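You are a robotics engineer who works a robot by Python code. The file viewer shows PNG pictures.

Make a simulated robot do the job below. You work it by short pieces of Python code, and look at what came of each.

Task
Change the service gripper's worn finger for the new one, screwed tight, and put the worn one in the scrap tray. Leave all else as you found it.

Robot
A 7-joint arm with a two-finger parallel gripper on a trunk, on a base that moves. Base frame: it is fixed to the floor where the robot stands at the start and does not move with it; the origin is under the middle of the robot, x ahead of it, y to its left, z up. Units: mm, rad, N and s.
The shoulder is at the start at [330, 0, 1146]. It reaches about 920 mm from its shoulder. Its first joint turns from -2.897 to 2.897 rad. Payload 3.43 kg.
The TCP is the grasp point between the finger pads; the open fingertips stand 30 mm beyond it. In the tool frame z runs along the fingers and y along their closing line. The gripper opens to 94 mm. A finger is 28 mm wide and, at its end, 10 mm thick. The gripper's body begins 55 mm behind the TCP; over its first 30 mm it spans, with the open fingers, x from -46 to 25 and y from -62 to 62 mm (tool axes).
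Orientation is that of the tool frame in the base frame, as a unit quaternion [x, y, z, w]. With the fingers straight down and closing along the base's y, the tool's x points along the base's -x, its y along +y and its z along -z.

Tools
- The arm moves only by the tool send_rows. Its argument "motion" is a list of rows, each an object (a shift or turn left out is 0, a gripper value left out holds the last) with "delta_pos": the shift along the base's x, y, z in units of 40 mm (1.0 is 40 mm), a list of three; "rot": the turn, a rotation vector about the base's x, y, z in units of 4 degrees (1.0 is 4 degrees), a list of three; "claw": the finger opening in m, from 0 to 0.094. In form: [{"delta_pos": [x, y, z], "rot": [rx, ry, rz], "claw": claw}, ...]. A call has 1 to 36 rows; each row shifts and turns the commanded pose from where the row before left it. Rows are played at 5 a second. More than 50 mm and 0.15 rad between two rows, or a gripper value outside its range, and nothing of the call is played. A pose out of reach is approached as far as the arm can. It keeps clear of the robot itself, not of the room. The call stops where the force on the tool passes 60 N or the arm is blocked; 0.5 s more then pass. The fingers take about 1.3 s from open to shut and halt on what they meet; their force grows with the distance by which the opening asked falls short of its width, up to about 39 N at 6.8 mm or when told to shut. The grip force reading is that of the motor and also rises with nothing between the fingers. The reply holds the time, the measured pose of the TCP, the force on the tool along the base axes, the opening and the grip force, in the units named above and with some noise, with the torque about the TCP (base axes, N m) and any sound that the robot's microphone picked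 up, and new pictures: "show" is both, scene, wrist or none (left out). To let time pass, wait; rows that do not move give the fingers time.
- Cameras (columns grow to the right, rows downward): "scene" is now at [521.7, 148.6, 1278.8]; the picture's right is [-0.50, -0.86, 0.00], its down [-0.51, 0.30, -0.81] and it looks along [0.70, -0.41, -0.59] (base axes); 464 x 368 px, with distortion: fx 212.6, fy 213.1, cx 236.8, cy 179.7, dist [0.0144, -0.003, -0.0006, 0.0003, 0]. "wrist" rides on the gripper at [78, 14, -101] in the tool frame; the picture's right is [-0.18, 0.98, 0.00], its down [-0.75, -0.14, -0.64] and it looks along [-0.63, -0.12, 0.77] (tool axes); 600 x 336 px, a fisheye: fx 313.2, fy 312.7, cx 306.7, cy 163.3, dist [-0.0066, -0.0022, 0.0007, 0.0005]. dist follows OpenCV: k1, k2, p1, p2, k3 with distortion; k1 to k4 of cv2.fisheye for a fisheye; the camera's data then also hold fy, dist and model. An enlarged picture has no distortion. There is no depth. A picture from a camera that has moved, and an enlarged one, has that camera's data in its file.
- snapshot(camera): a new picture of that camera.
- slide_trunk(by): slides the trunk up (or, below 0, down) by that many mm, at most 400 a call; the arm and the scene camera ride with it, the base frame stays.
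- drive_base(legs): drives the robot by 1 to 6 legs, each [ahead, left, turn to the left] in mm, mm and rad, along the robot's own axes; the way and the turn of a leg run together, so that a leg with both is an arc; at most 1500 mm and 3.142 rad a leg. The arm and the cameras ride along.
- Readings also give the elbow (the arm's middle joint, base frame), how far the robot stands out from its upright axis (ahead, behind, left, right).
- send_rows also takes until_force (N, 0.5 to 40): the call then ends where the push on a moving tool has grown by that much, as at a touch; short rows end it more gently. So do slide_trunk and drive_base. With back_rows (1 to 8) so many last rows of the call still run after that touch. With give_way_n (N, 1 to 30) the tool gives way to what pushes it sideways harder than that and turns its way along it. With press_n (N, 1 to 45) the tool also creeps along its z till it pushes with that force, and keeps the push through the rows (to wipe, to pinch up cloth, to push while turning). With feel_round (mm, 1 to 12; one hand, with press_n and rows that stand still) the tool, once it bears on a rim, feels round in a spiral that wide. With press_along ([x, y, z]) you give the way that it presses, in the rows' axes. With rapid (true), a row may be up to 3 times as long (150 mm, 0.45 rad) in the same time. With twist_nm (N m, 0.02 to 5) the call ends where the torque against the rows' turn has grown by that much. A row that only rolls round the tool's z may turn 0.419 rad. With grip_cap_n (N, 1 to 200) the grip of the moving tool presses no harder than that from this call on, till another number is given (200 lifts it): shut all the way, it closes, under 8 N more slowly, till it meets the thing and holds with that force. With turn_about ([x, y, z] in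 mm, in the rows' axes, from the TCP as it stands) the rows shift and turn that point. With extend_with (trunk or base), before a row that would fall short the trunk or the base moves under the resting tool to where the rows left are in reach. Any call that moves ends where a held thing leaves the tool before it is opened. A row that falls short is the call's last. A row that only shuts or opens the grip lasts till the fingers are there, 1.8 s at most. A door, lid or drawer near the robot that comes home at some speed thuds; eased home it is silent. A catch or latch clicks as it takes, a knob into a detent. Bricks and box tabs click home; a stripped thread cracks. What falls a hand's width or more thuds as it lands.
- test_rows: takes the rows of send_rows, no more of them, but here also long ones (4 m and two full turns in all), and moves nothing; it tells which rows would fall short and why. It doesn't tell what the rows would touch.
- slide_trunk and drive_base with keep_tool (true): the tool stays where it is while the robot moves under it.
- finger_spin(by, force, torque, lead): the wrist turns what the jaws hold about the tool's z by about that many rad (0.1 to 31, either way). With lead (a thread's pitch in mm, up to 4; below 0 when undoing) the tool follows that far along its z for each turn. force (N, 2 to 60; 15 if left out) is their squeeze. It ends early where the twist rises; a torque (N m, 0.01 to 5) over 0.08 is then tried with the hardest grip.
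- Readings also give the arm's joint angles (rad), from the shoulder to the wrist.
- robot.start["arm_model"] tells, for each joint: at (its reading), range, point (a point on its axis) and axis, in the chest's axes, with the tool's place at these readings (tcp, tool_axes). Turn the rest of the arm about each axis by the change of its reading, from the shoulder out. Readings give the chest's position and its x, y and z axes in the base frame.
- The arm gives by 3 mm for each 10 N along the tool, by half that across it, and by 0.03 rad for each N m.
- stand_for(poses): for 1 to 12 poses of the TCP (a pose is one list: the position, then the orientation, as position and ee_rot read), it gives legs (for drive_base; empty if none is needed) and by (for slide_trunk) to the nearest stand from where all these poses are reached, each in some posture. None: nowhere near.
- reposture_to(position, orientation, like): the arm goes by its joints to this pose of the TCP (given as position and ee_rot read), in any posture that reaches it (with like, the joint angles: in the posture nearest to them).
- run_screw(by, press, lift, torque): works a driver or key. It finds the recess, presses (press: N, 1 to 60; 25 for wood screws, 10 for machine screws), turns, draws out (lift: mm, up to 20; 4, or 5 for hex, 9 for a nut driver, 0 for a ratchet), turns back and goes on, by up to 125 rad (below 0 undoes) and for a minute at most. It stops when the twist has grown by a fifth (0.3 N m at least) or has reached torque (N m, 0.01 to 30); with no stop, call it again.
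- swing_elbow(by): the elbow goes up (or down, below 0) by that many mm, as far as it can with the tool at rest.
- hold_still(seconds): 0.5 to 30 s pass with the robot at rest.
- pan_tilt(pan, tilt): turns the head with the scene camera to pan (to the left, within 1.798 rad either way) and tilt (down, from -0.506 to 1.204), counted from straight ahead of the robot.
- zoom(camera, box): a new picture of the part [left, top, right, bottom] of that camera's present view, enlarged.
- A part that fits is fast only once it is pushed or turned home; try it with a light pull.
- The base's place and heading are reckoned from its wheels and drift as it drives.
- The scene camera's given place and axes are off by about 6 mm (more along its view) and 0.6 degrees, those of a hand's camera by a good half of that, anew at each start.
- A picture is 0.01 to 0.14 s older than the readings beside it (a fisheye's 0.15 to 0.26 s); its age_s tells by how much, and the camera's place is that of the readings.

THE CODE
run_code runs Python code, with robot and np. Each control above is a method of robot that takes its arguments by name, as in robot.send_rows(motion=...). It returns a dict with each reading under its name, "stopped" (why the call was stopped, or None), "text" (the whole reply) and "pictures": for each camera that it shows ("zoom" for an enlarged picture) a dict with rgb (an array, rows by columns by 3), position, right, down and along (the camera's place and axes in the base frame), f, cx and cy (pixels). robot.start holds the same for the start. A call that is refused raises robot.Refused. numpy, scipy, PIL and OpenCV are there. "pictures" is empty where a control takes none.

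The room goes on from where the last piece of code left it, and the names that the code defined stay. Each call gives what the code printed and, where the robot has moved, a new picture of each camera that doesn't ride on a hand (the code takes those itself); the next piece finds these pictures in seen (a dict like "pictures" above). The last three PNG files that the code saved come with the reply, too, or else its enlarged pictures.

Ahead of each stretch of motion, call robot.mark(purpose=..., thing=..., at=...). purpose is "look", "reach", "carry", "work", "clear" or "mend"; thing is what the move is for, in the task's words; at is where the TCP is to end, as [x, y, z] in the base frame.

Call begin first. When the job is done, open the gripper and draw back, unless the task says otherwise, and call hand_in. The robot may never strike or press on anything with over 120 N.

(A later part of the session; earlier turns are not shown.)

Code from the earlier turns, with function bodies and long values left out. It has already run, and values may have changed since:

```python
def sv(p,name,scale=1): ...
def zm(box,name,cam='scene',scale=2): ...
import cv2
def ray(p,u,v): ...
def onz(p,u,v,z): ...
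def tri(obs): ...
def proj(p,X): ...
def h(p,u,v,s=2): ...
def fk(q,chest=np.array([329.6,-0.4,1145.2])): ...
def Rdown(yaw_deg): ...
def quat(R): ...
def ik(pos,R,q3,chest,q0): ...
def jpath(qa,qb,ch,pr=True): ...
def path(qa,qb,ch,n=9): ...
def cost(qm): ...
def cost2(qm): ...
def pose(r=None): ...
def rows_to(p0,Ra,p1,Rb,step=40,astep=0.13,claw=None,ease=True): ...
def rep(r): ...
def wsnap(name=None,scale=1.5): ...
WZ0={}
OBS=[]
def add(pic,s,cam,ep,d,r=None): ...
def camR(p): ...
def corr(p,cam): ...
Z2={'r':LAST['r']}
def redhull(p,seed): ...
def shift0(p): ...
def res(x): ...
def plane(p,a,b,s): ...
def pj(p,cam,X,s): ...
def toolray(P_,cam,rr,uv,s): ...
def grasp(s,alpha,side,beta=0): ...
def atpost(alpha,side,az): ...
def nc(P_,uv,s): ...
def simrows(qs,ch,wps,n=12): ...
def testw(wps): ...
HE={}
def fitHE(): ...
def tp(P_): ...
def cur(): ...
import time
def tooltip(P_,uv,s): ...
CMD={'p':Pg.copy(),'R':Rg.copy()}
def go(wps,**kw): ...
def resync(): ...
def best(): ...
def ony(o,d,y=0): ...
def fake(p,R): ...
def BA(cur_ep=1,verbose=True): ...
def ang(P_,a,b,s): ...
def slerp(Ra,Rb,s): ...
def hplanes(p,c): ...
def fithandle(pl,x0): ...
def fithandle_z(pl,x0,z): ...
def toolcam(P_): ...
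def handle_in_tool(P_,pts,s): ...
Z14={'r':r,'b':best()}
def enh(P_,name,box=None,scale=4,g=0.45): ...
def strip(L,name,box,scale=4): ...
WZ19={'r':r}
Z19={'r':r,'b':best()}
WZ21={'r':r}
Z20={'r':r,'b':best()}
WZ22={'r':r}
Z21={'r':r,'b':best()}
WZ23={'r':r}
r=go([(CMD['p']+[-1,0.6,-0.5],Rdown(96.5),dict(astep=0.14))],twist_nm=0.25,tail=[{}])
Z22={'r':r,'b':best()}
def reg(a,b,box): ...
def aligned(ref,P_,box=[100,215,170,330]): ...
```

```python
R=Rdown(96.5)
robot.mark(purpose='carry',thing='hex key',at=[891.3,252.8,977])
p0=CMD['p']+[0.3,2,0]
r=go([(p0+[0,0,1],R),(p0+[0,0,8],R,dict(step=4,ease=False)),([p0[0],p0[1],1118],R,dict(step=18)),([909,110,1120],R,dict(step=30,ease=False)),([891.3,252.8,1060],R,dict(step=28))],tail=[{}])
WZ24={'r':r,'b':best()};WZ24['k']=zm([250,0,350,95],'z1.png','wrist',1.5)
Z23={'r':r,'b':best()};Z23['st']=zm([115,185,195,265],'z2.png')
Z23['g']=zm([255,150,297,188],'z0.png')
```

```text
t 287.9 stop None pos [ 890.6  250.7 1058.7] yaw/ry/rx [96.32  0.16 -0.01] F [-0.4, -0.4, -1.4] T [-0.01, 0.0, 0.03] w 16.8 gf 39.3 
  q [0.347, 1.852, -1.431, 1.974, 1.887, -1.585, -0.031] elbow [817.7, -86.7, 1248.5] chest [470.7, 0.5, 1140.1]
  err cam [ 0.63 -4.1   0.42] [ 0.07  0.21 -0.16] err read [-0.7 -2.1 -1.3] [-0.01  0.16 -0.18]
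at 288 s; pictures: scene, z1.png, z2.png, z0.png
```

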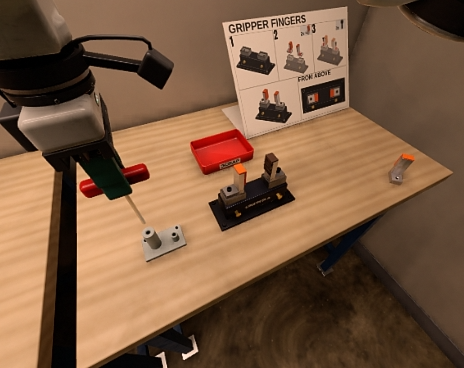

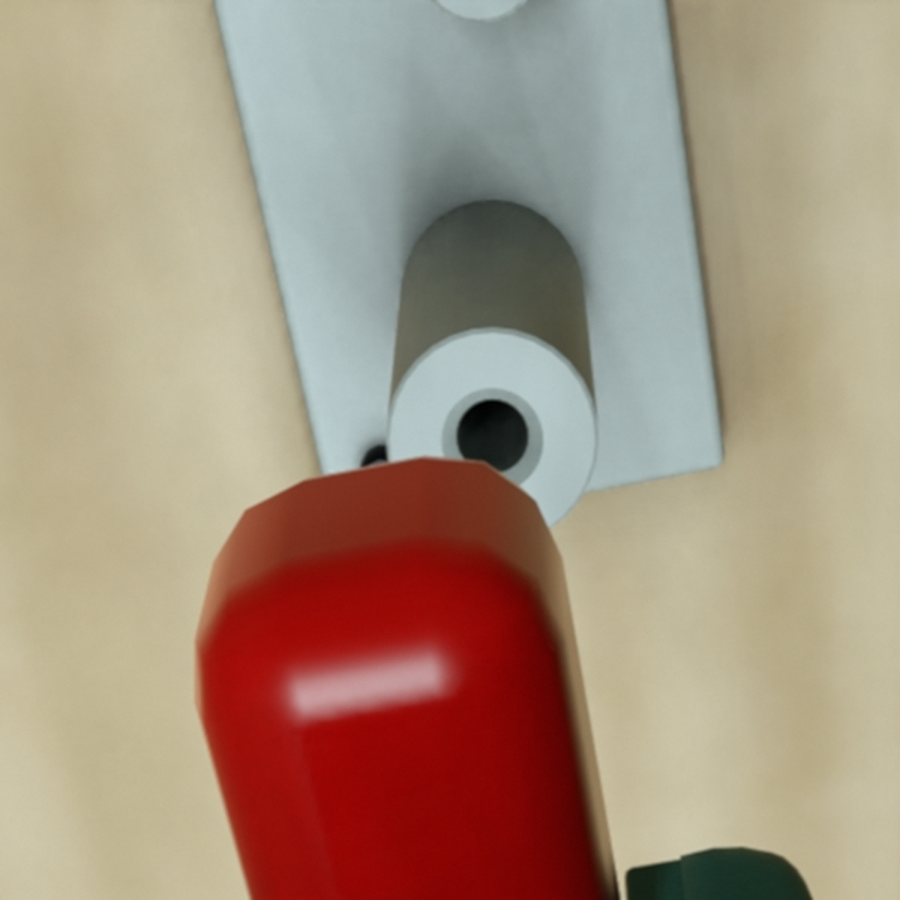

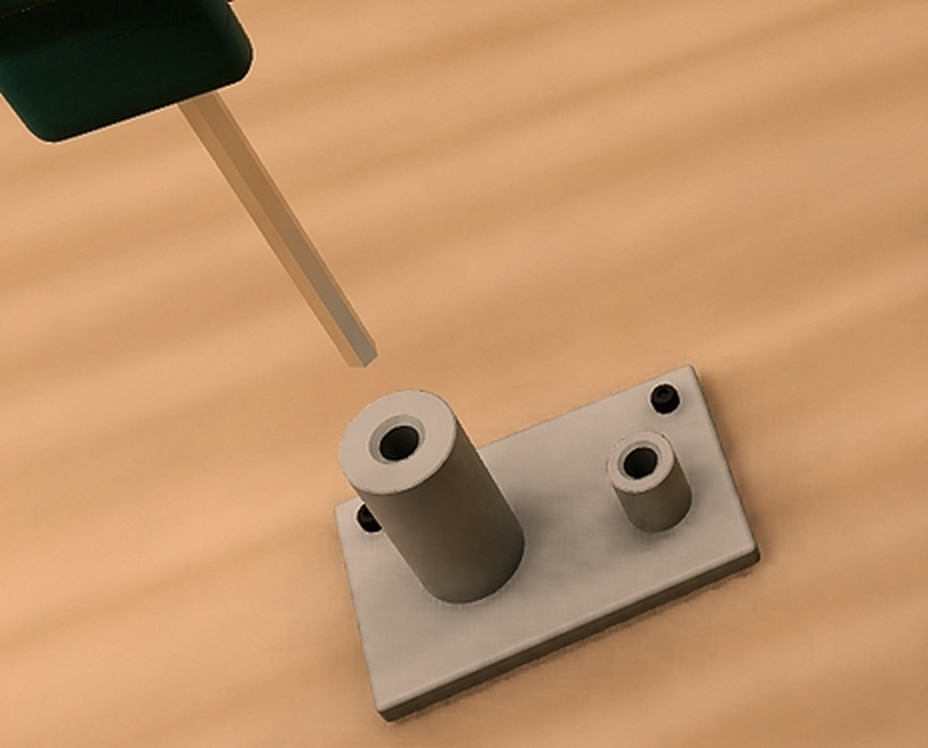

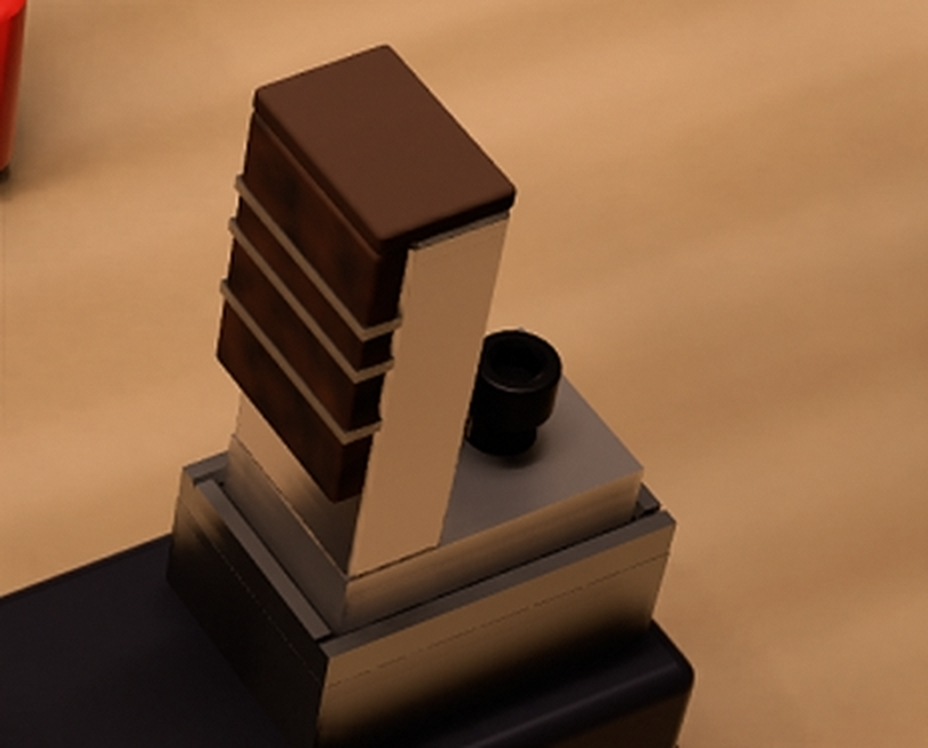

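```python
tc=toolcam(WZ24['k']);pb,Rb=WZ24['b'];print('old',onz(*h(tc,492,438,1.5),pb[2]-898.5))
HE['c']=np.array([77.9,14.2,-101.05])
for i,o_ in enumerate(OBS):
    if o_[0].startswith('T_') and o_[4]=='w': OBS[i]=o_[:6]+(fake(*tp(o_[1])),)
add(WZ24['k'],1.5,'w',1,dict(post=(492,438),kFL=(723,465)))
add(Z23['st'],2,'s',1,dict(post=(397,440),rest=(640,461),kFL=(379,712),kFR=(758,549),kBR=(695,365),kBL=(334,507)))
add(WZ19['k'],1.8,'w',1,dict(bFR=(745,308),bFL=(860,353),bBL=(777,519)))
PT=BA()
tc=toolcam(WZ24['k']);st=onz(*h(tc,492,438,1.5),pb[2]-PT['post'][2]);print('new',st,Rb@st)
tc=toolcam(WZ23['k']);print('tip',onz(*h(tc,408,372,1.5),127.3))
tc=toolcam(WZ21['k']);print('tip',onz(*h(tc,413,364,1.5),131))
cs=corr(Z23['st'],'s');print(onz(*h(cs,361,353),pb[2]-128.4)-onz(*h(cs,397,440),PT['post'][2]))
```

```text
old [ -2.    -2.18 161.06]
{'s': array([-0.49, -5.27,  5.53, -0.56,  0.49, -0.59]), 'w': array([ 0.09, -0.5 , -3.29,  0.35,  0.14,  0.13]), 'base': array([ 1.39, -0.26,  0.02])} tool [ 13.57  48.02  29.91  24.21  39.43  21.62 -64.45] 
sd [0.59 0.8  0.67 0.16 0.14 0.1  0.2  0.4  0.6  0.21 0.13 0.1  0.54 1.38
 0.15]
rms 0.35315627657942394 [('oFL', 's', 1.0), ('oFR', 'w', 1.6), ('oFL', 'w', 1.4)]
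bBL [941.82   3.45 969.48] [0.48 0.41 0.74]
bBR [943.71 -11.82 969.27] [0.5  0.45 0.76]
bFL [918.55   0.71 968.81] [0.45 0.4  0.72]
bFR [920.29 -14.67 969.02] [0.46 0.41 0.73]
hL [889.76  77.84 866.03] [0.57 0.43 0.91]
hR [900.99 -25.97 866.69] [0.62 0.47 0.9 ]
kBL [914.49 280.55 844.74] [0.52 0.41 1.16]
kBR [922.95 201.22 844.88] [0.53 0.36 0.98]
kFL [864.91 274.97 844.93] [0.44 0.4  1.12]
kFR [874.13 195.7  844.58] [0.5  0.36 1.1 ]
oBL [934.41  73.12 969.49] [0.46 0.38 0.76]
oBR [935.94  58.05 969.36] [0.46 0.39 0.75]
oFL [910.94  70.75 968.83] [0.45 0.4  0.75]
oFR [912.33  55.42 968.93] [0.45 0.39 0.74]
pBL [955.38 127.85 845.38] [0.61 0.41 1.06]
pFL [877.66 119.28 844.2 ] [0.46 0.37 0.89]
pFR [898.27 -69.25 844.45] [0.6  0.66 0.98]
post [892.3  253.13 898.14] [0.46 0.37 0.99]
rest [890.61 213.54 865.74] [0.46 0.34 1.  ]
sL [920.48  87.61 921.95] [0.47 0.41 0.85]
sR [933.83 -28.84 921.64] [0.58 0.49 0.9 ]
new [ -1.56  -2.18 161.42] [   1.47    1.88 -161.42]
tip [  1.25  -0.11 127.3 ]
tip [  0.47   0.11 131.  ]
[-0.86 -3.4  33.02]
at 288 s; pictures: none, as the robot has not moved
```

```python
p0=CMD['p']+[1.4,3.0,0]
r=go([([p0[0],p0[1],1036],R,dict(step=12))])
r=go([([p0[0],p0[1],976.3],R,dict(step=5,ease=False))],until_force=5,tail=[{},{}])
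Z24={'r':r,'b':best()};Z24['st']=zm([95,175,195,265],'z2.png')
```

```text
t 289.1 stop None pos [ 893.   253.9 1035.4] yaw/ry/rx [96.49  0.16 -0.01] F [-0.8, 0.1, -1.2] T [0.03, -0.02, -0.01] w 16.8 gf 38.7 
  q [0.339, 1.813, -1.471, 1.984, 1.836, -1.562, -0.023] elbow [818.1, -83.8, 1234.5] chest [470.7, 0.5, 1140.1]
  err cam [ 0.47 -2.25 -1.42] [-0.03  0.34 -0.13] err read [ 0.3 -1.9 -0.6] [-0.01  0.16 -0.01]
t 292.1 stop None pos [891.7 253.5 975.5] yaw/ry/rx [96.49  0.16 -0.01] F [-0.5, 0.3, -0.8] T [-0.01, 0.01, 0.03] w 16.8 gf 39.0 
  q [0.333, 1.731, -1.578, 2.021, 1.716, -1.494, 0.002] elbow [827.8, -82.8, 1199.8] chest [469.2, 0.6, 1141.9]
mean force: [0.29, -0.18, -0.39]
  err cam [-0.36 -1.5  -0.19] [ 0.05  0.17 -0.03] err read [-1.  -2.3 -0.8] [-0.01  0.16 -0.01]
at 292 s; pictures: scene, z2.png
```

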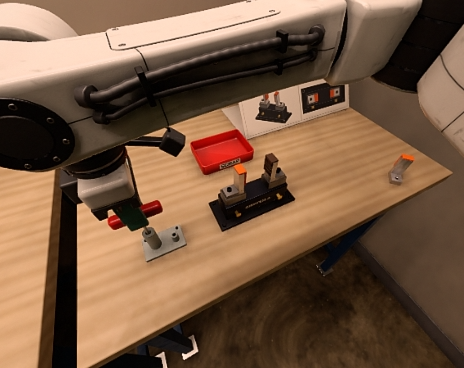

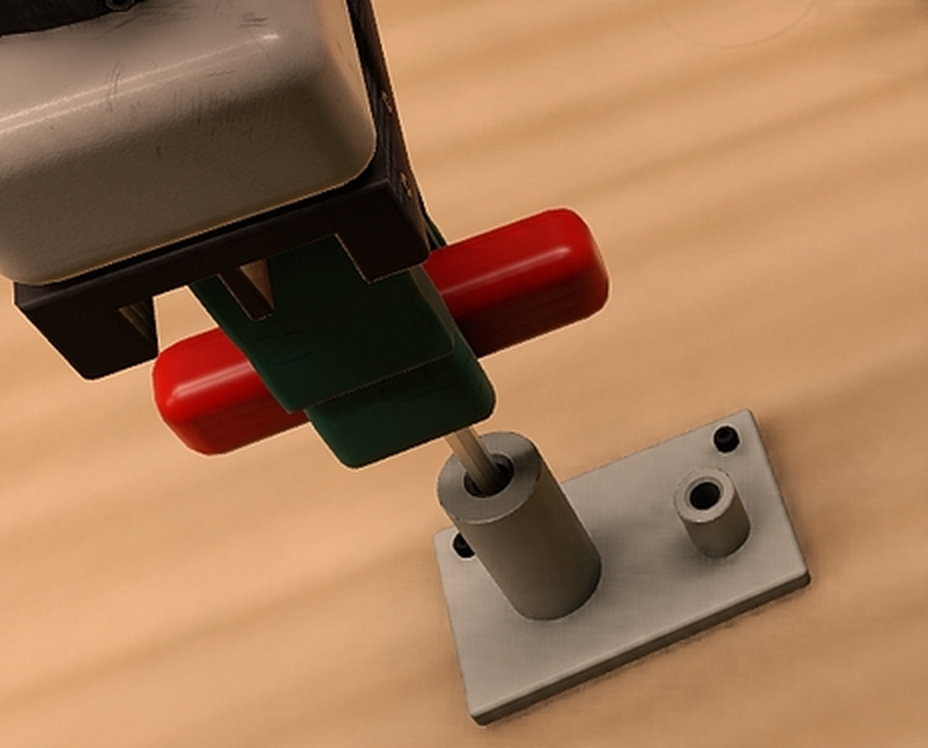

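```python
KEYHOME=dict(cmd=CMD['p'].copy(),meas=np.array([892.2,253.9,975.7]))
CMD['p']=CMD['p']+[-0.2,-2.0,-0.6]
robot.mark(purpose='clear',thing='hex key',at=[892.3,253.8,1020])
r=go([([CMD['p'][0],CMD['p'][1],1018],R,dict(step=16))],head=[{'claw':0.032}])
SC=np.array([933.2,-29.0,926.7]);Pg=SC+R[:,0]*6;Pg[2]=948.5
robot.mark(purpose='reach',thing="worn finger's screw",at=Pg.tolist())
r=go([([Pg[0],Pg[1],1020],R,dict(step=36,claw=0.028)),([Pg[0],Pg[1],1003],R,dict(step=12))],tail=[{}])
WZ25={'r':r,'b':best()};WZ25['k']=zm([245,40,365,160],'z1.png','wrist',1.8)
```

```text
t 294.0 stop None pos [ 891.7  255.3 1018.4] yaw/ry/rx [96.49  0.16 -0.01] F [0.4, -0.3, -0.4] T [-0.01, 0.01, 0.02] w 31.7 gf 0.0 
  q [0.339, 1.798, -1.503, 2.0, 1.81, -1.538, -0.014] elbow [820.8, -82.7, 1227.5] chest [470.8, 0.2, 1139.8]
  err cam [-1.19  0.76  0.02] [-0.08  0.3  -0.11] err read [-0.8  1.5  0.4] [-0.01  0.16 -0.01]
t 296.9 stop None pos [ 934.1  -35.2 1004.2] yaw/ry/rx [96.49  0.32 -0.02] F [0.6, 0.9, 0.1] T [0.0, 0.0, 0.0] w 28.0 gf 0.0 
  q [1.0, 1.717, -1.47, 2.112, 1.752, -1.583, -0.56] elbow [699.4, -286.9, 1200.2] chest [469.9, 1.1, 1140.6]
  err cam [0.34 0.27 0.95] [-0.06  0.24 -0.04] err read [ 0.22 -0.24  1.2 ] [-0.02  0.32 -0.01]
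at 297 s; pictures: scene, z1.png
```

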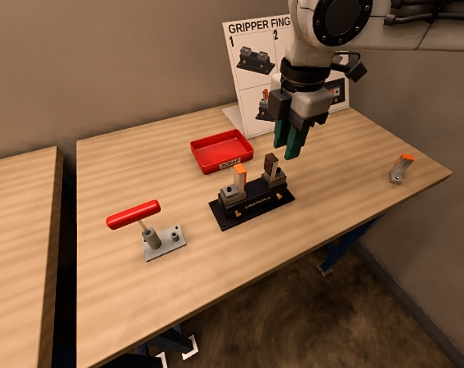

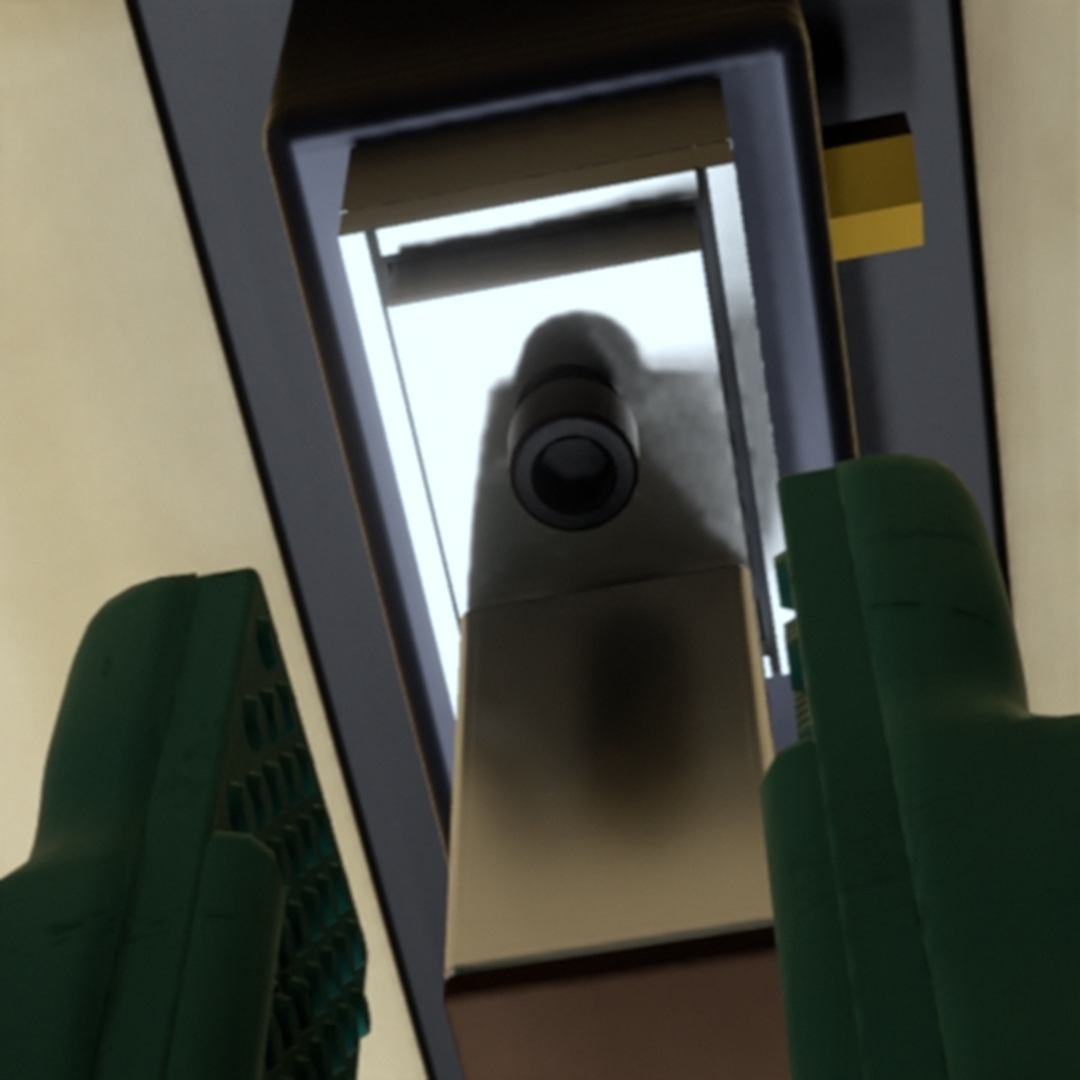

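```python
tc=toolcam(WZ25['k']);pb,Rb=WZ25['b']
st=onz(*h(tc,574,474,1.8),pb[2]-926.7);print('screw',st,'dia',ang(tc,(510,478),(638,468),1.8)*np.linalg.norm(st-tc['position']))
for nm,uvs,z in [('foot end',[(389,307),(703,250)],915.7),('upright base',[(461,613),(748,563)],915.7),('upright top',[(444,995),(775,946)],969)]:
    X=[onz(*h(tc,*uv,1.8),pb[2]-z) for uv in uvs];print(nm,X,np.linalg.norm(X[0]-X[1]))
```

```text
screw [-7.05 -0.03 77.38] dia 9.57197254142819
foot end [array([  3.71, -12.23,  88.38]), array([ 3.66, 11.82, 88.38])] 24.047995684206146
upright base [array([-22.81, -12.28,  88.38]), array([-22.67,  11.52,  88.38])] 23.80205101812077
upright top [array([-21.73, -11.77,  35.08]), array([-21.83,  10.3 ,  35.08])] 22.074839688125547
at 297 s; pictures: none, as the robot has not moved
```

```python
Pg=CMD['p']-R[:,0]*1.0;Pg[2]=947.5
r=go([(Pg,R,dict(step=12,claw=0.02))],tail=[{}])
WZ26={'r':r,'b':best()};WZ26['k']=zm([255,65,355,165],'z0.png','wrist',1.5)
r=go([],head=[{'claw':0.0},{}])
SCG=dict(cmd=CMD['p'].copy(),b=best())
if 6<r['width']<11:
    robot.mark(purpose='carry',thing='screw',at=[865,-337,890])
    r=go([(Pg+[0,0,25],R,dict(step=4))],until_force=6)
WZ27={'r':r,'b':best()};WZ27['k']=zm([255,65,355,165],'z1.png','wrist',1.5)
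Z25={'r':r,'b':best()};Z25['g']=zm([255,140,310,188],'z2.png')
```

```text
t 298.6 stop None pos [932.7 -34.4 948.4] yaw/ry/rx [96.49  0.32 -0.02] F [-0.2, 0.2, -0.2] T [0.02, 0.02, -0.02] w 19.8 gf 0.1 
  q [0.998, 1.649, -1.583, 2.133, 1.635, -1.52, -0.546] elbow [700.9, -287.6, 1169.8] chest [470.4, 0.9, 1140.5]
  err cam [-0.32  0.11  0.48] [-0.03  0.25 -0.07] err read [-1.07 -0.43  0.9 ] [-0.02  0.32 -0.01]
t 299.7 stop None pos [932.6 -34.1 948.3] yaw/ry/rx [96.16  0.16 -0.01] F [2.4, -0.3, 0.2] T [0.02, -0.06, -0.01] w 8.7 gf 38.1 
  q [0.998, 1.649, -1.583, 2.135, 1.632, -1.52, -0.545] elbow [702.0, -294.3, 1168.1] chest [470.5, 1.0, 1140.4]
mean force: [1.36, 0.14, 0.56]
  err cam [ 0.46 -0.35  1.53] [-0.    0.13 -0.13] err read [-1.17 -0.13  0.8 ] [-0.01  0.16 -0.34]
t 301.6 stop None pos [933.1 -34.5 972.4] yaw/ry/rx [96.49  0.32 -0.02] F [-1.1, 0.0, 0.8] T [0.0, 0.01, -0.01] w 8.7 gf 39.3 
  q [0.998, 1.677, -1.531, 2.126, 1.688, -1.552, -0.552] elbow [704.1, -291.4, 1180.5] chest [470.4, 1.0, 1140.4]
  err cam [ 0.14 -0.51 -0.13] [-0.04  0.23 -0.17] err read [-0.67 -0.53 -0.1 ] [-0.02  0.32 -0.01]
at 302 s; pictures: scene, z0.png, z1.png, z2.png
```

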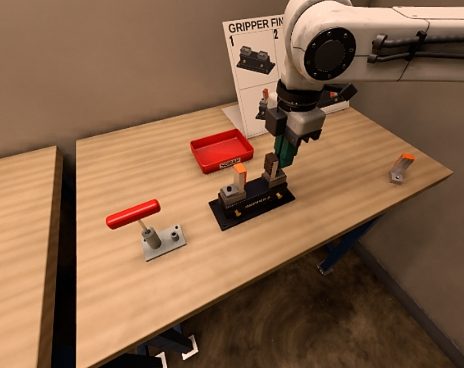

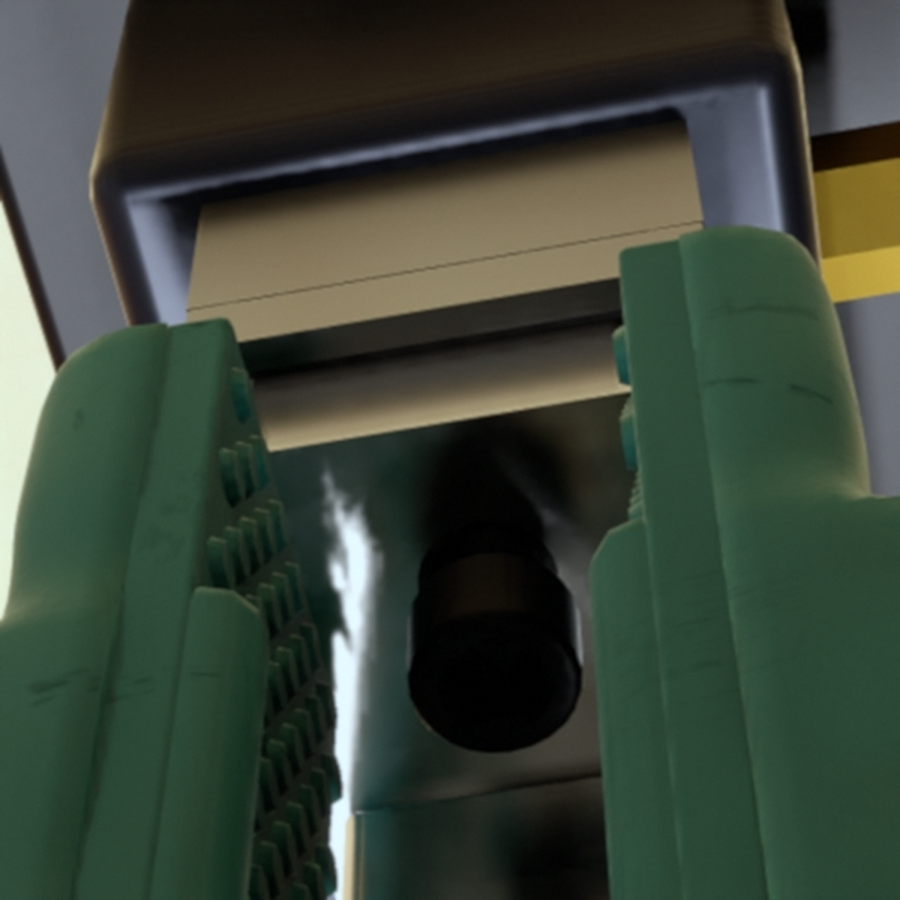

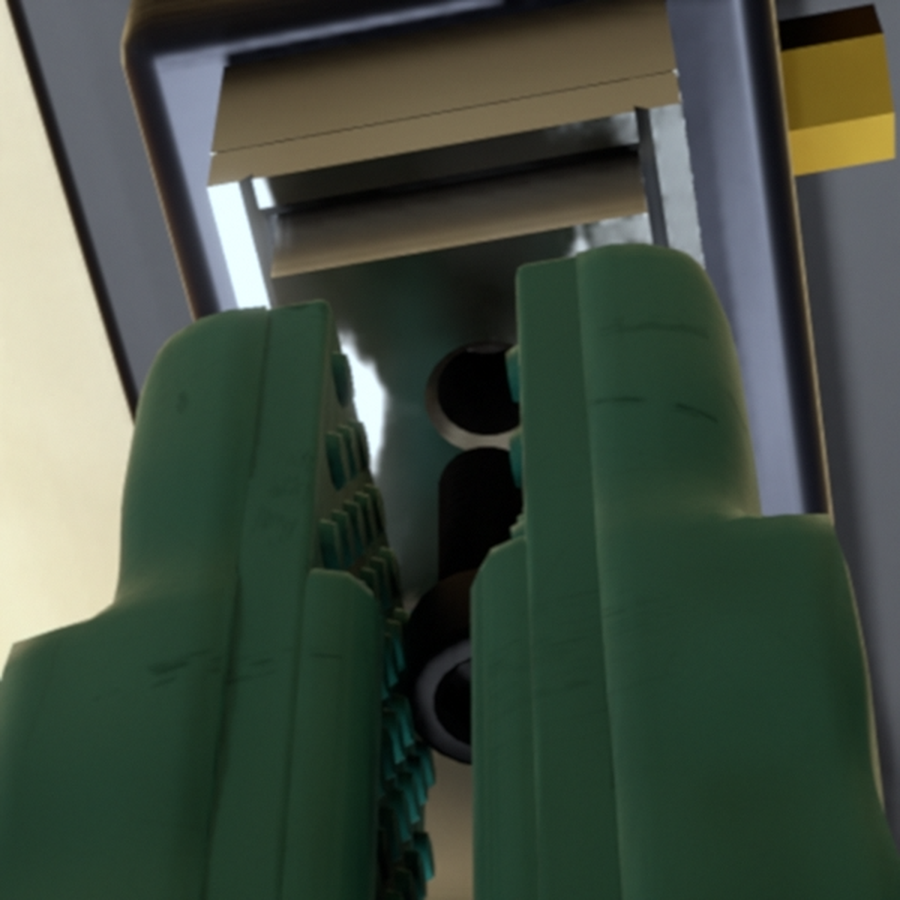

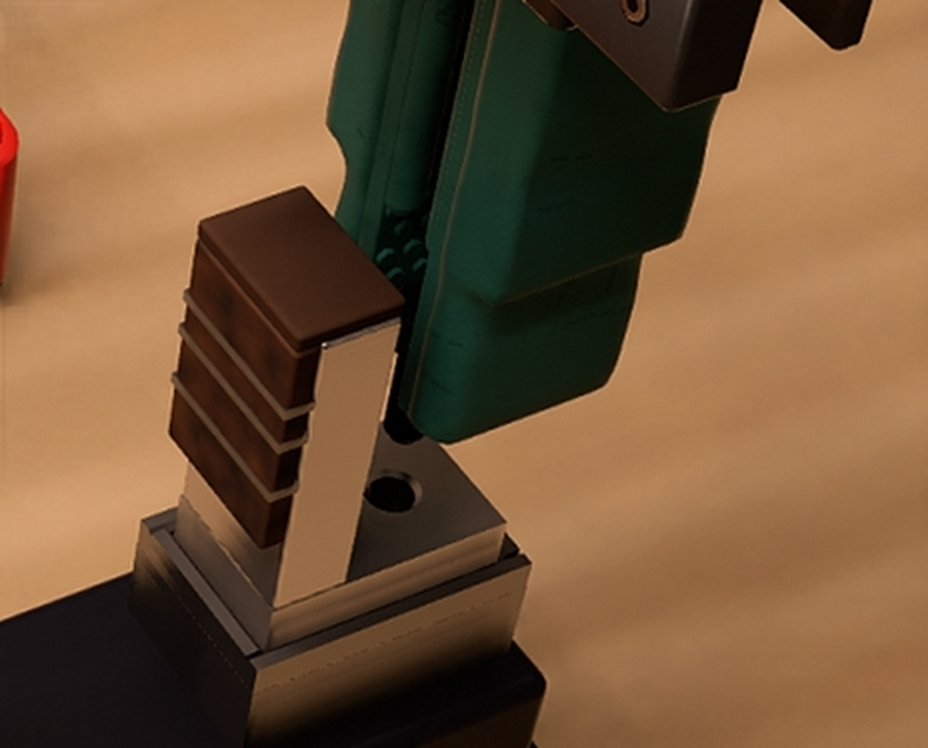

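```python
cw=shift0(corr(WZ0['new'],'w'));cs=corr(Z2['new'],'s');NF={}
for k,(a_,b_) in dict(nl=((587,289),(293,581)),nr=((430,207),(468,620)),ul=((504,422),(277,459)),ur=((352,346),(444,497)),hole=((474,305),(370,551)),bl=((599,243),(252,632)),br=((444,163),(426,675)),tl=((437,653),(476,216)),tfl=((388,729),(461,145))).items():
    NF[k],e=tri([h(cw,*a_,1.5),h(cs,*b_)]);print(k,NF[k],e)
d1=NF['nl']-NF['nr']+NF['ul']-NF['ur'];d2=NF['ul']+NF['ur']-NF['nl']-NF['nr']
print(np.degrees(np.arctan2(d1[1],d1[0]))-90,np.degrees(np.arctan2(d2[1],d2[0])))
tc=toolcam(WZ27['k']);print('tip',onz(*h(tc,487,488,1.5),43.8),'head',onz(*h(tc,498,699,1.5),21.8),'hole',onz(*h(tc,487,395,1.5),WZ27['b'][0][2]-915.7))
```

```text
nl [ 865.6  -322.36  854.32] [2.35, 2.35]
nr [ 850.44 -340.13  854.91] [2.22, 2.22]
ul [ 885.56 -339.14  854.92] [2.27, 2.27]
ur [ 870.6  -356.9   855.05] [2.18, 2.18]
hole [ 866.5  -338.56  854.04] [2.32, 2.32]
bl [ 865.33 -322.34  842.62] [2.3, 2.3]
br [ 850.02 -340.46  842.89] [2.57, 2.57]
tl [ 884.88 -338.34  907.34] [2.33, 2.33]
tfl [ 896.78 -348.15  907.58] [2.08, 2.08]
-40.29077268672471 -39.8949769737593
tip [-7.98 -0.25 43.8 ] head [-8.59  0.1  21.8 ] hole [-8.62 -0.26 56.69]
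at 302 s; pictures: none, as the robot has not moved
```

```python
Rn=Rdown(-40);Pn=np.array([866.5,-338.6,958])+Rn[:,0]*7.5
robot.mark(purpose='carry',thing='screw',at=[Pn[0],Pn[1],885])
p0=CMD['p']
r=go([(p0+[-4,-35,8],Rdown(90),dict(step=14,ease=False)),(Pn,Rn,dict(step=25,astep=0.135))],tail=[{}])
WZ28={'r':r,'b':best()};WZ28['k']=zm([245,25,365,145],'z1.png','wrist',1.8)
Z26={'r':r,'b':best()};Z26['g']=zm([380,125,445,190],'z2.png')
```

```text
t 306.3 stop None pos [ 860.1 -334.9  958.6] yaw/ry/rx [-40.24  -0.12   0.32] F [0.3, -0.7, -0.5] T [-0.01, 0.0, -0.01] w 8.7 gf 39.1 
  q [1.546, 1.728, -1.63, 1.946, 1.698, -1.454, 1.093] elbow [517.9, -365.9, 1197.6] chest [470.1, 0.2, 1140.9]
  err cam [ 1.09 -1.38  1.09] [ 0.15 -0.12 -0.2 ] err read [-0.65 -1.12  0.6 ] [ 0.32 -0.12 -0.24]
at 306 s; pictures: scene, z1.png, z2.png
```

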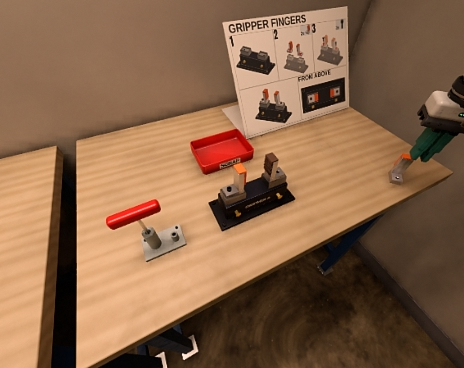

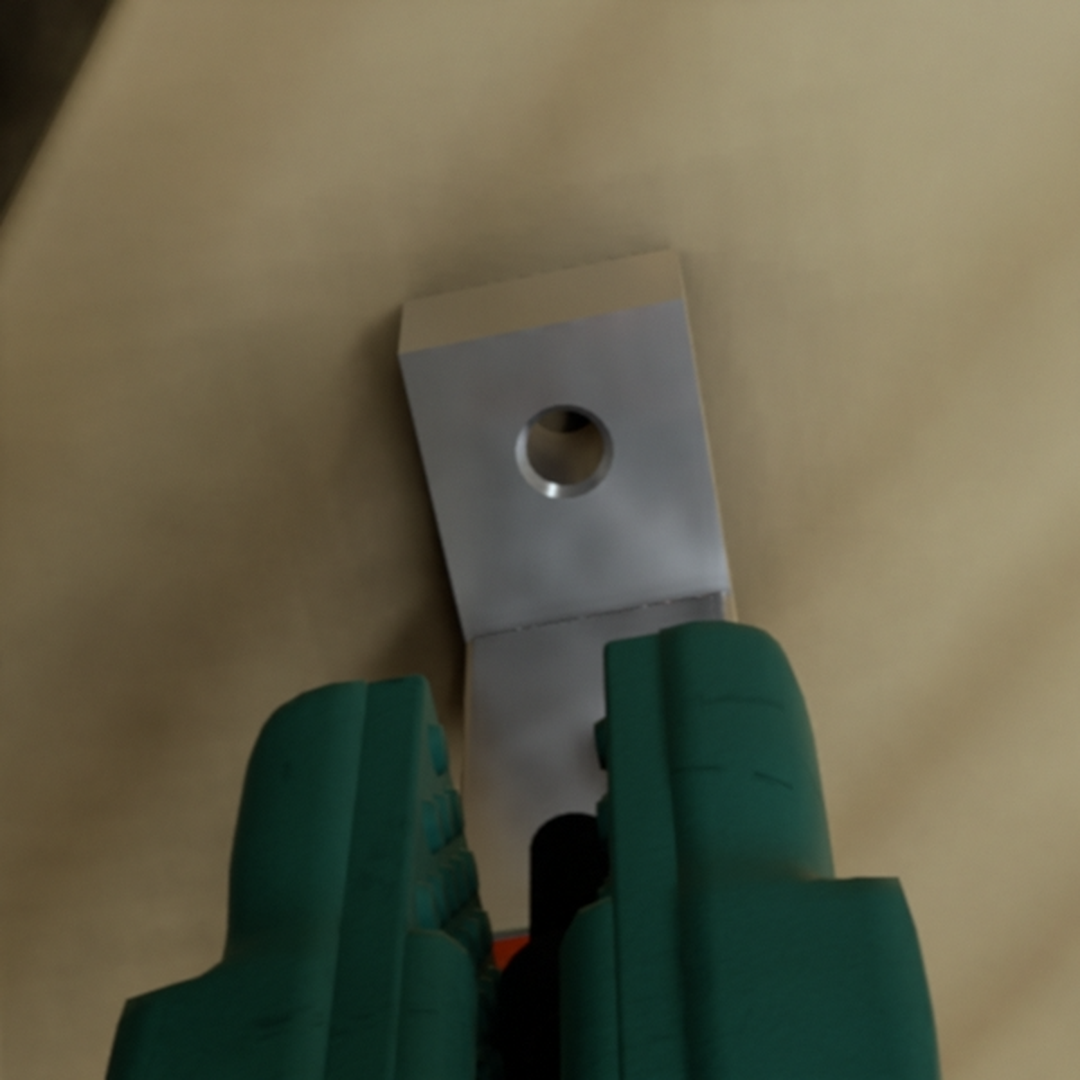

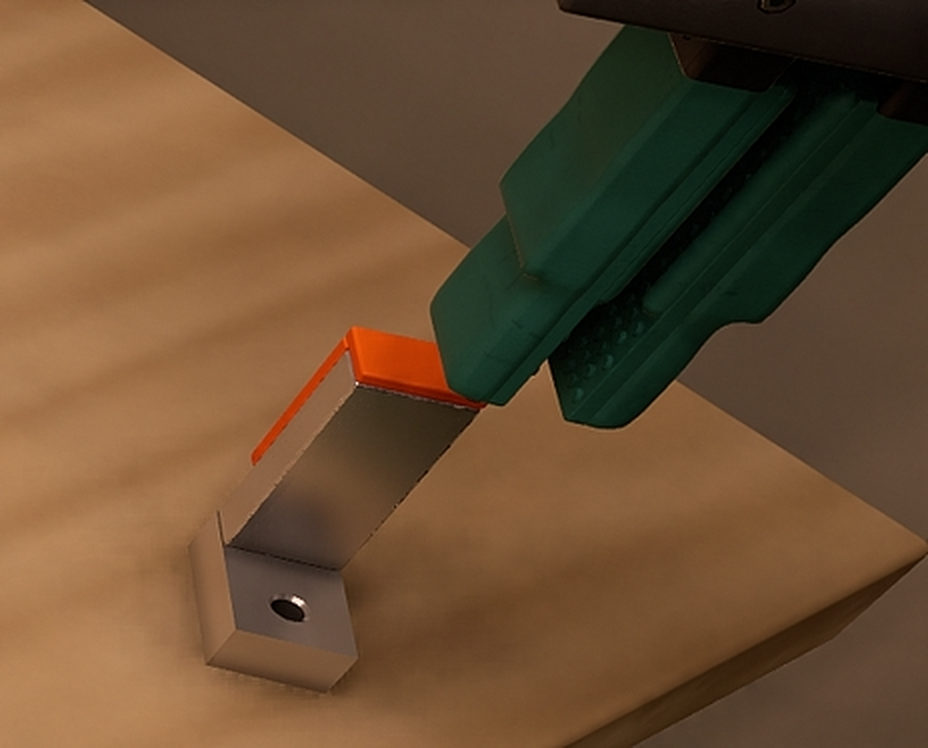

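```python
def foot(P_,s,a,b,others,W=24.0):
    tc=toolcam(P_);z0=tc['position'][2]
    A=onz(*h(tc,*a,s),100);B=onz(*h(tc,*b,s),100);z=z0+(100-z0)*W/np.linalg.norm(A-B)
    A=onz(*h(tc,*a,s),z);B=onz(*h(tc,*b,s),z)
    print('z',round(z,2),'ends',A,B,'yaw in tool',round(np.degrees(np.arctan2(-(B-A)[0],(B-A)[1])),2))
    out=[onz(*h(tc,*uv,s),z) for uv in others];print(out);return z,out
z,o=foot(WZ28['k'],1.8,(399,353),(686,300),[(468,640),(729,589),(564,451)])
pb,Rb=WZ28['b'];print(pb+Rb@o[2])
tc=toolcam(WZ28['k']);print('tip',onz(*h(tc,577,853,1.8),43.8))
print(tri([h(corr(WZ28['k'],'w'),564,451,1.8),h(corr(Z26['g'],'s'),290,607)]))
```

```text
z 105.66 ends [  4.69 -12.32 105.66] [  4.62  11.68 105.66] yaw in tool 0.18
[array([-21.72, -12.06, 105.66]), array([-21.19,  11.51, 105.66]), array([ -6.11,  -0.45, 105.66])]
[ 865.57 -338.88  853.18]
tip [-8.01 -0.18 43.8 ]
(array([ 866.08, -339.93,  851.5 ]), [0.89, 0.89])
at 306 s; pictures: none, as the robot has not moved
```

```python
r=go([(CMD['p']+Rn@[1.6,-0.25,56],Rn,dict(step=12))],tail=[{}])
WZ29={'r':r,'b':best()};WZ29['k']=zm([255,65,355,165],'z1.png','wrist',1.5)
Z27={'r':r,'b':best()};Z27['g']=zm([382,150,427,190],'z2.png')
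```

```text
t 308.1 stop None pos [ 858.7 -332.4  903.2] yaw/ry/rx [-40.24  -0.12   0.32] F [-0.8, -0.4, -0.2] T [0.02, 0.01, -0.03] w 8.7 gf 38.7 
  q [1.541, 1.641, -1.717, 1.953, 1.583, -1.405, 1.11] elbow [519.7, -370.0, 1160.5] chest [470.1, 0.2, 1140.9]
  err cam [0.31 0.3  0.18] [ 0.24 -0.21 -0.13] err read [-0.67  0.54  1.2 ] [ 0.32 -0.12 -0.24]
at 308 s; pictures: scene, z1.png, z2.png
```

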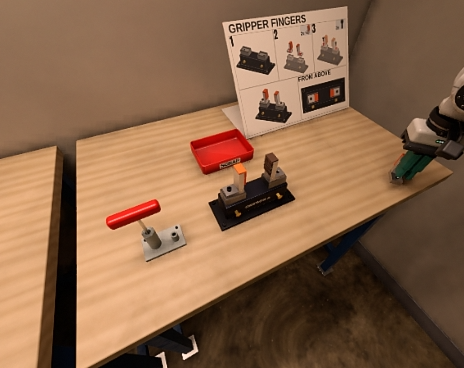

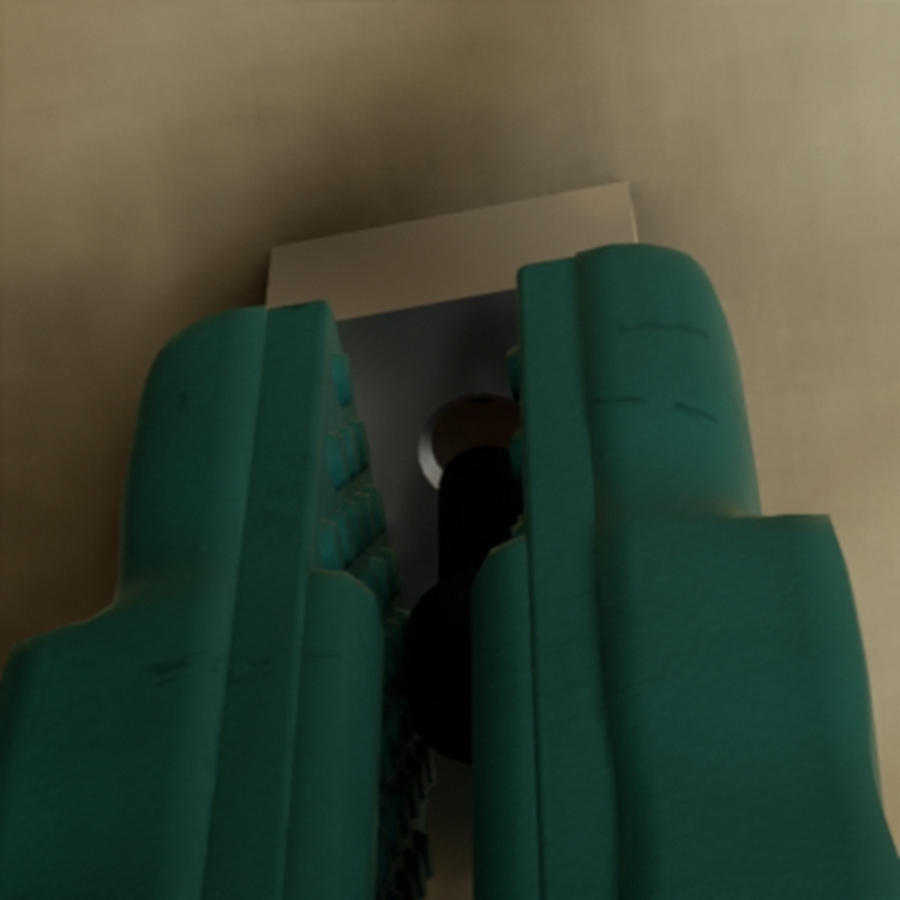

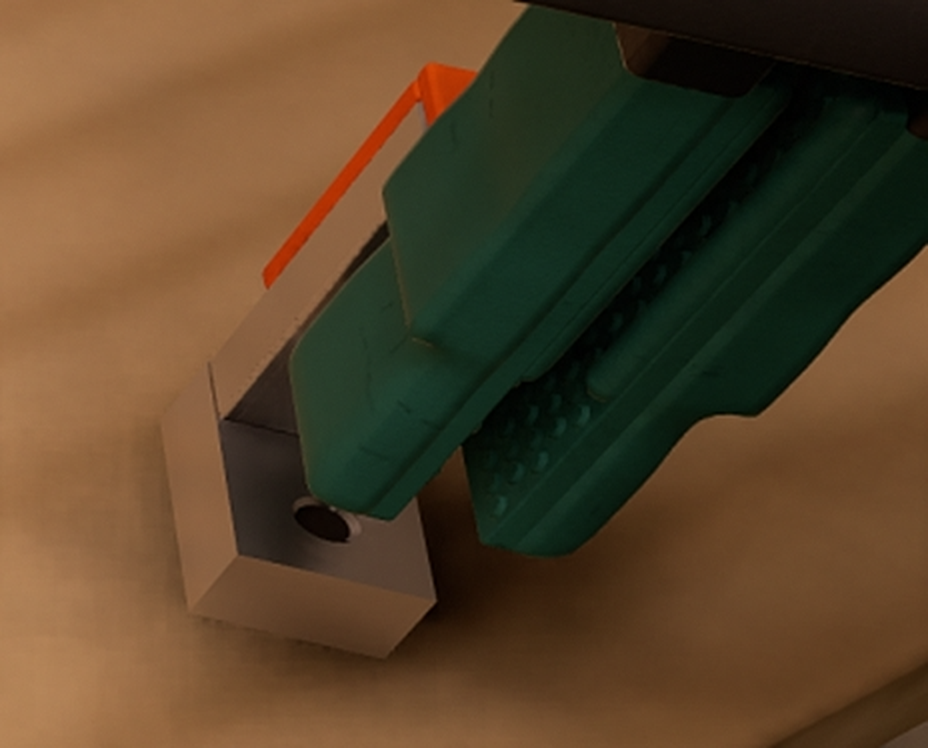

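```python
z,_=foot(WZ29['k'],1.5,(272,248),(628,181),[])
z2,_=foot(WZ28['k'],1.8,(404,302),(677,250),[])
tc=toolcam(WZ29['k']);ht=onz(*h(tc,483,450,1.5),49.7);print(ht,onz(*h(tc,430,304,1.5),49.7))
off=ht[:2]-np.array([-8.0,-0.2]);print(off)
if np.linalg.norm(off)<1.5:
    p0=CMD['p']+Rn@[off[0],off[1],3]
    r=go([(p0,Rn,dict(step=3)),(p0+[0,0,-14],Rn,dict(step=2,ease=False))],until_force=2.5,tail=[{},{}])
    WZ30={'r':r,'b':best()};WZ30['k']=zm([255,65,355,165],'z1.png','wrist',1.5)
    Z28={'r':r,'b':best()};Z28['g']=zm([382,150,427,190],'z2.png')
```

```text
z 62.0 ends [  1.97 -12.84  62.  ] [ 2.28 11.16 62.  ] yaw in tool -0.75
[]
z 119.0 ends [  4.15 -12.62 119.  ] [  4.16  11.38 119.  ] yaw in tool -0.01
[]
[-8.65 -0.59 49.7 ] [ 2.26 -1.95 49.7 ]
[-0.65 -0.39]
t 310.6 stop None pos [ 858.9 -333.4  885.9] yaw/ry/rx [-40.24  -0.12   0.32] F [0.3, -0.2, 0.2] T [0.02, -0.02, 0.01] w 8.7 gf 38.4 
  q [1.536, 1.618, -1.754, 1.943, 1.55, -1.379, 1.108] elbow [519.4, -370.2, 1152.0] chest [470.8, -0.3, 1141.6]
mean force: [0.33, 0.33, -0.46]
  err cam [ 0.64 -0.36  0.17] [ 0.25 -0.21 -0.25] err read [-0.72  0.26  0.9 ] [ 0.32 -0.12 -0.24]
at 311 s; pictures: scene, z1.png, z2.png
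```

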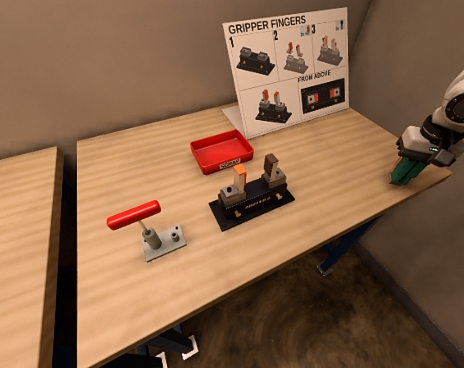

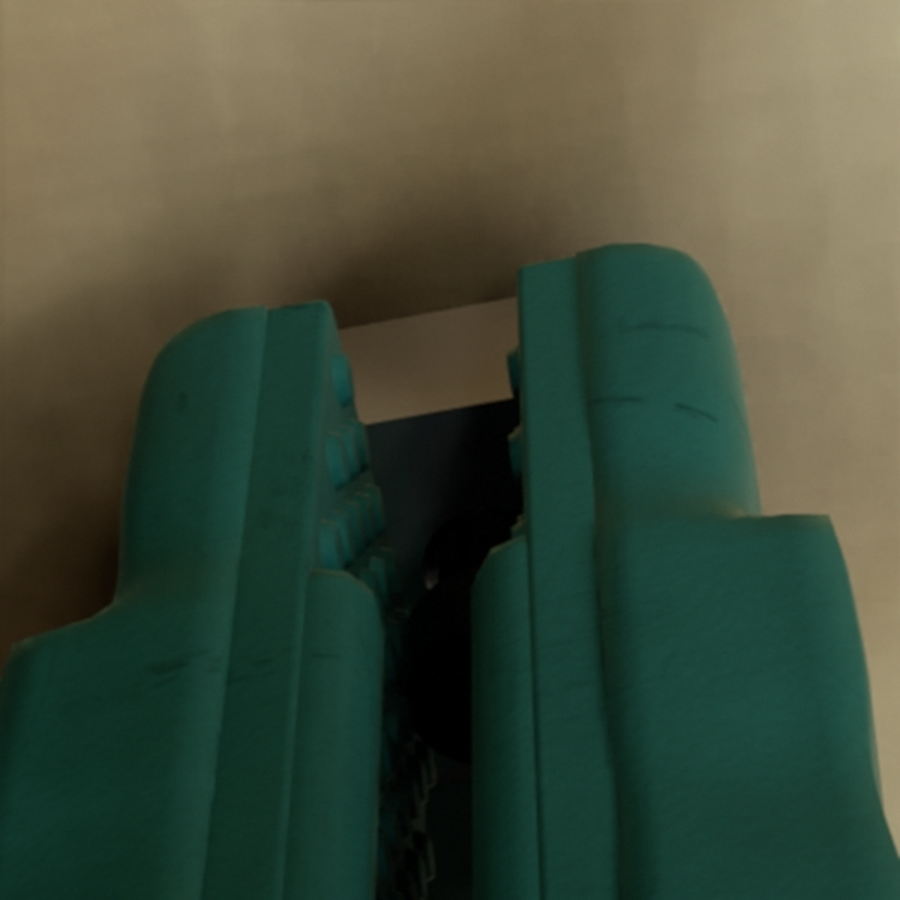

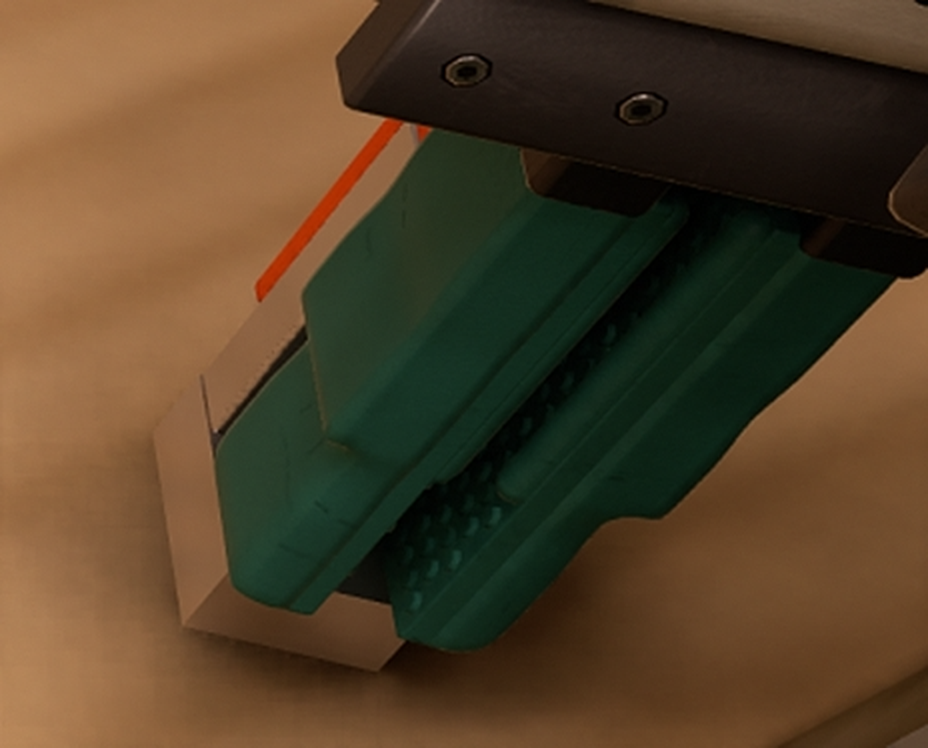

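```python
NEWH=dict(cmd=CMD['p'].copy())
robot.mark(purpose='clear',thing='screw',at=[CMD['p'][0],CMD['p'][1],960])
r=go([([CMD['p'][0],CMD['p'][1],955],Rn,dict(step=16))],head=[{'claw':0.018}])
WZ31={'r':r,'b':best()};WZ31['k']=zm([245,25,365,145],'z0.png','wrist',1.2)
Pw=np.array([931.2,-7.0,977.])
robot.mark(purpose='reach',thing='worn finger',at=Pw.tolist())
r=go([([915,-90,1015],Rdown(65),dict(step=30,astep=0.14,claw=0.04,ease=False)),(Pw+[0,0,35],R,dict(step=25,astep=0.14))],tail=[{}])
WZ32={'r':r,'b':best()};WZ32['k']=zm([240,20,370,150],'z1.png','wrist',1.8)
```

```text
t 312.8 stop None pos [ 857.9 -334.2  955.7] yaw/ry/rx [-40.13  -0.19   0.18] F [-1.0, 0.2, -0.4] T [0.0, -0.03, 0.01] w 18.1 gf 0.0 
  q [1.548, 1.723, -1.635, 1.951, 1.691, -1.45, 1.094] elbow [514.3, -365.4, 1194.1] chest [470.1, -0.3, 1140.3]
  err cam [ 0.3  -0.26  0.91] [ 0.12 -0.21 -0.08] err read [-1.72 -0.54  0.7 ] [ 0.18 -0.19 -0.13]
t 317.2 stop None pos [ 931.5   -6.  1013.7] yaw/ry/rx [96.49  0.47 -0.35] F [-0.2, -0.4, -0.6] T [0.01, 0.01, 0.01] w 39.4 gf 0.0 
  q [0.942, 1.721, -1.443, 2.117, 1.772, -1.607, -0.494] elbow [718.7, -270.7, 1203.2] chest [470.1, -0.2, 1139.9]
  err cam [0.66 0.52 0.18] [-0.17  0.47  0.01] err read [0.3 1.  1.7] [-0.35  0.47 -0.01]
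at 317 s; pictures: scene, z0.png, z1.png
```

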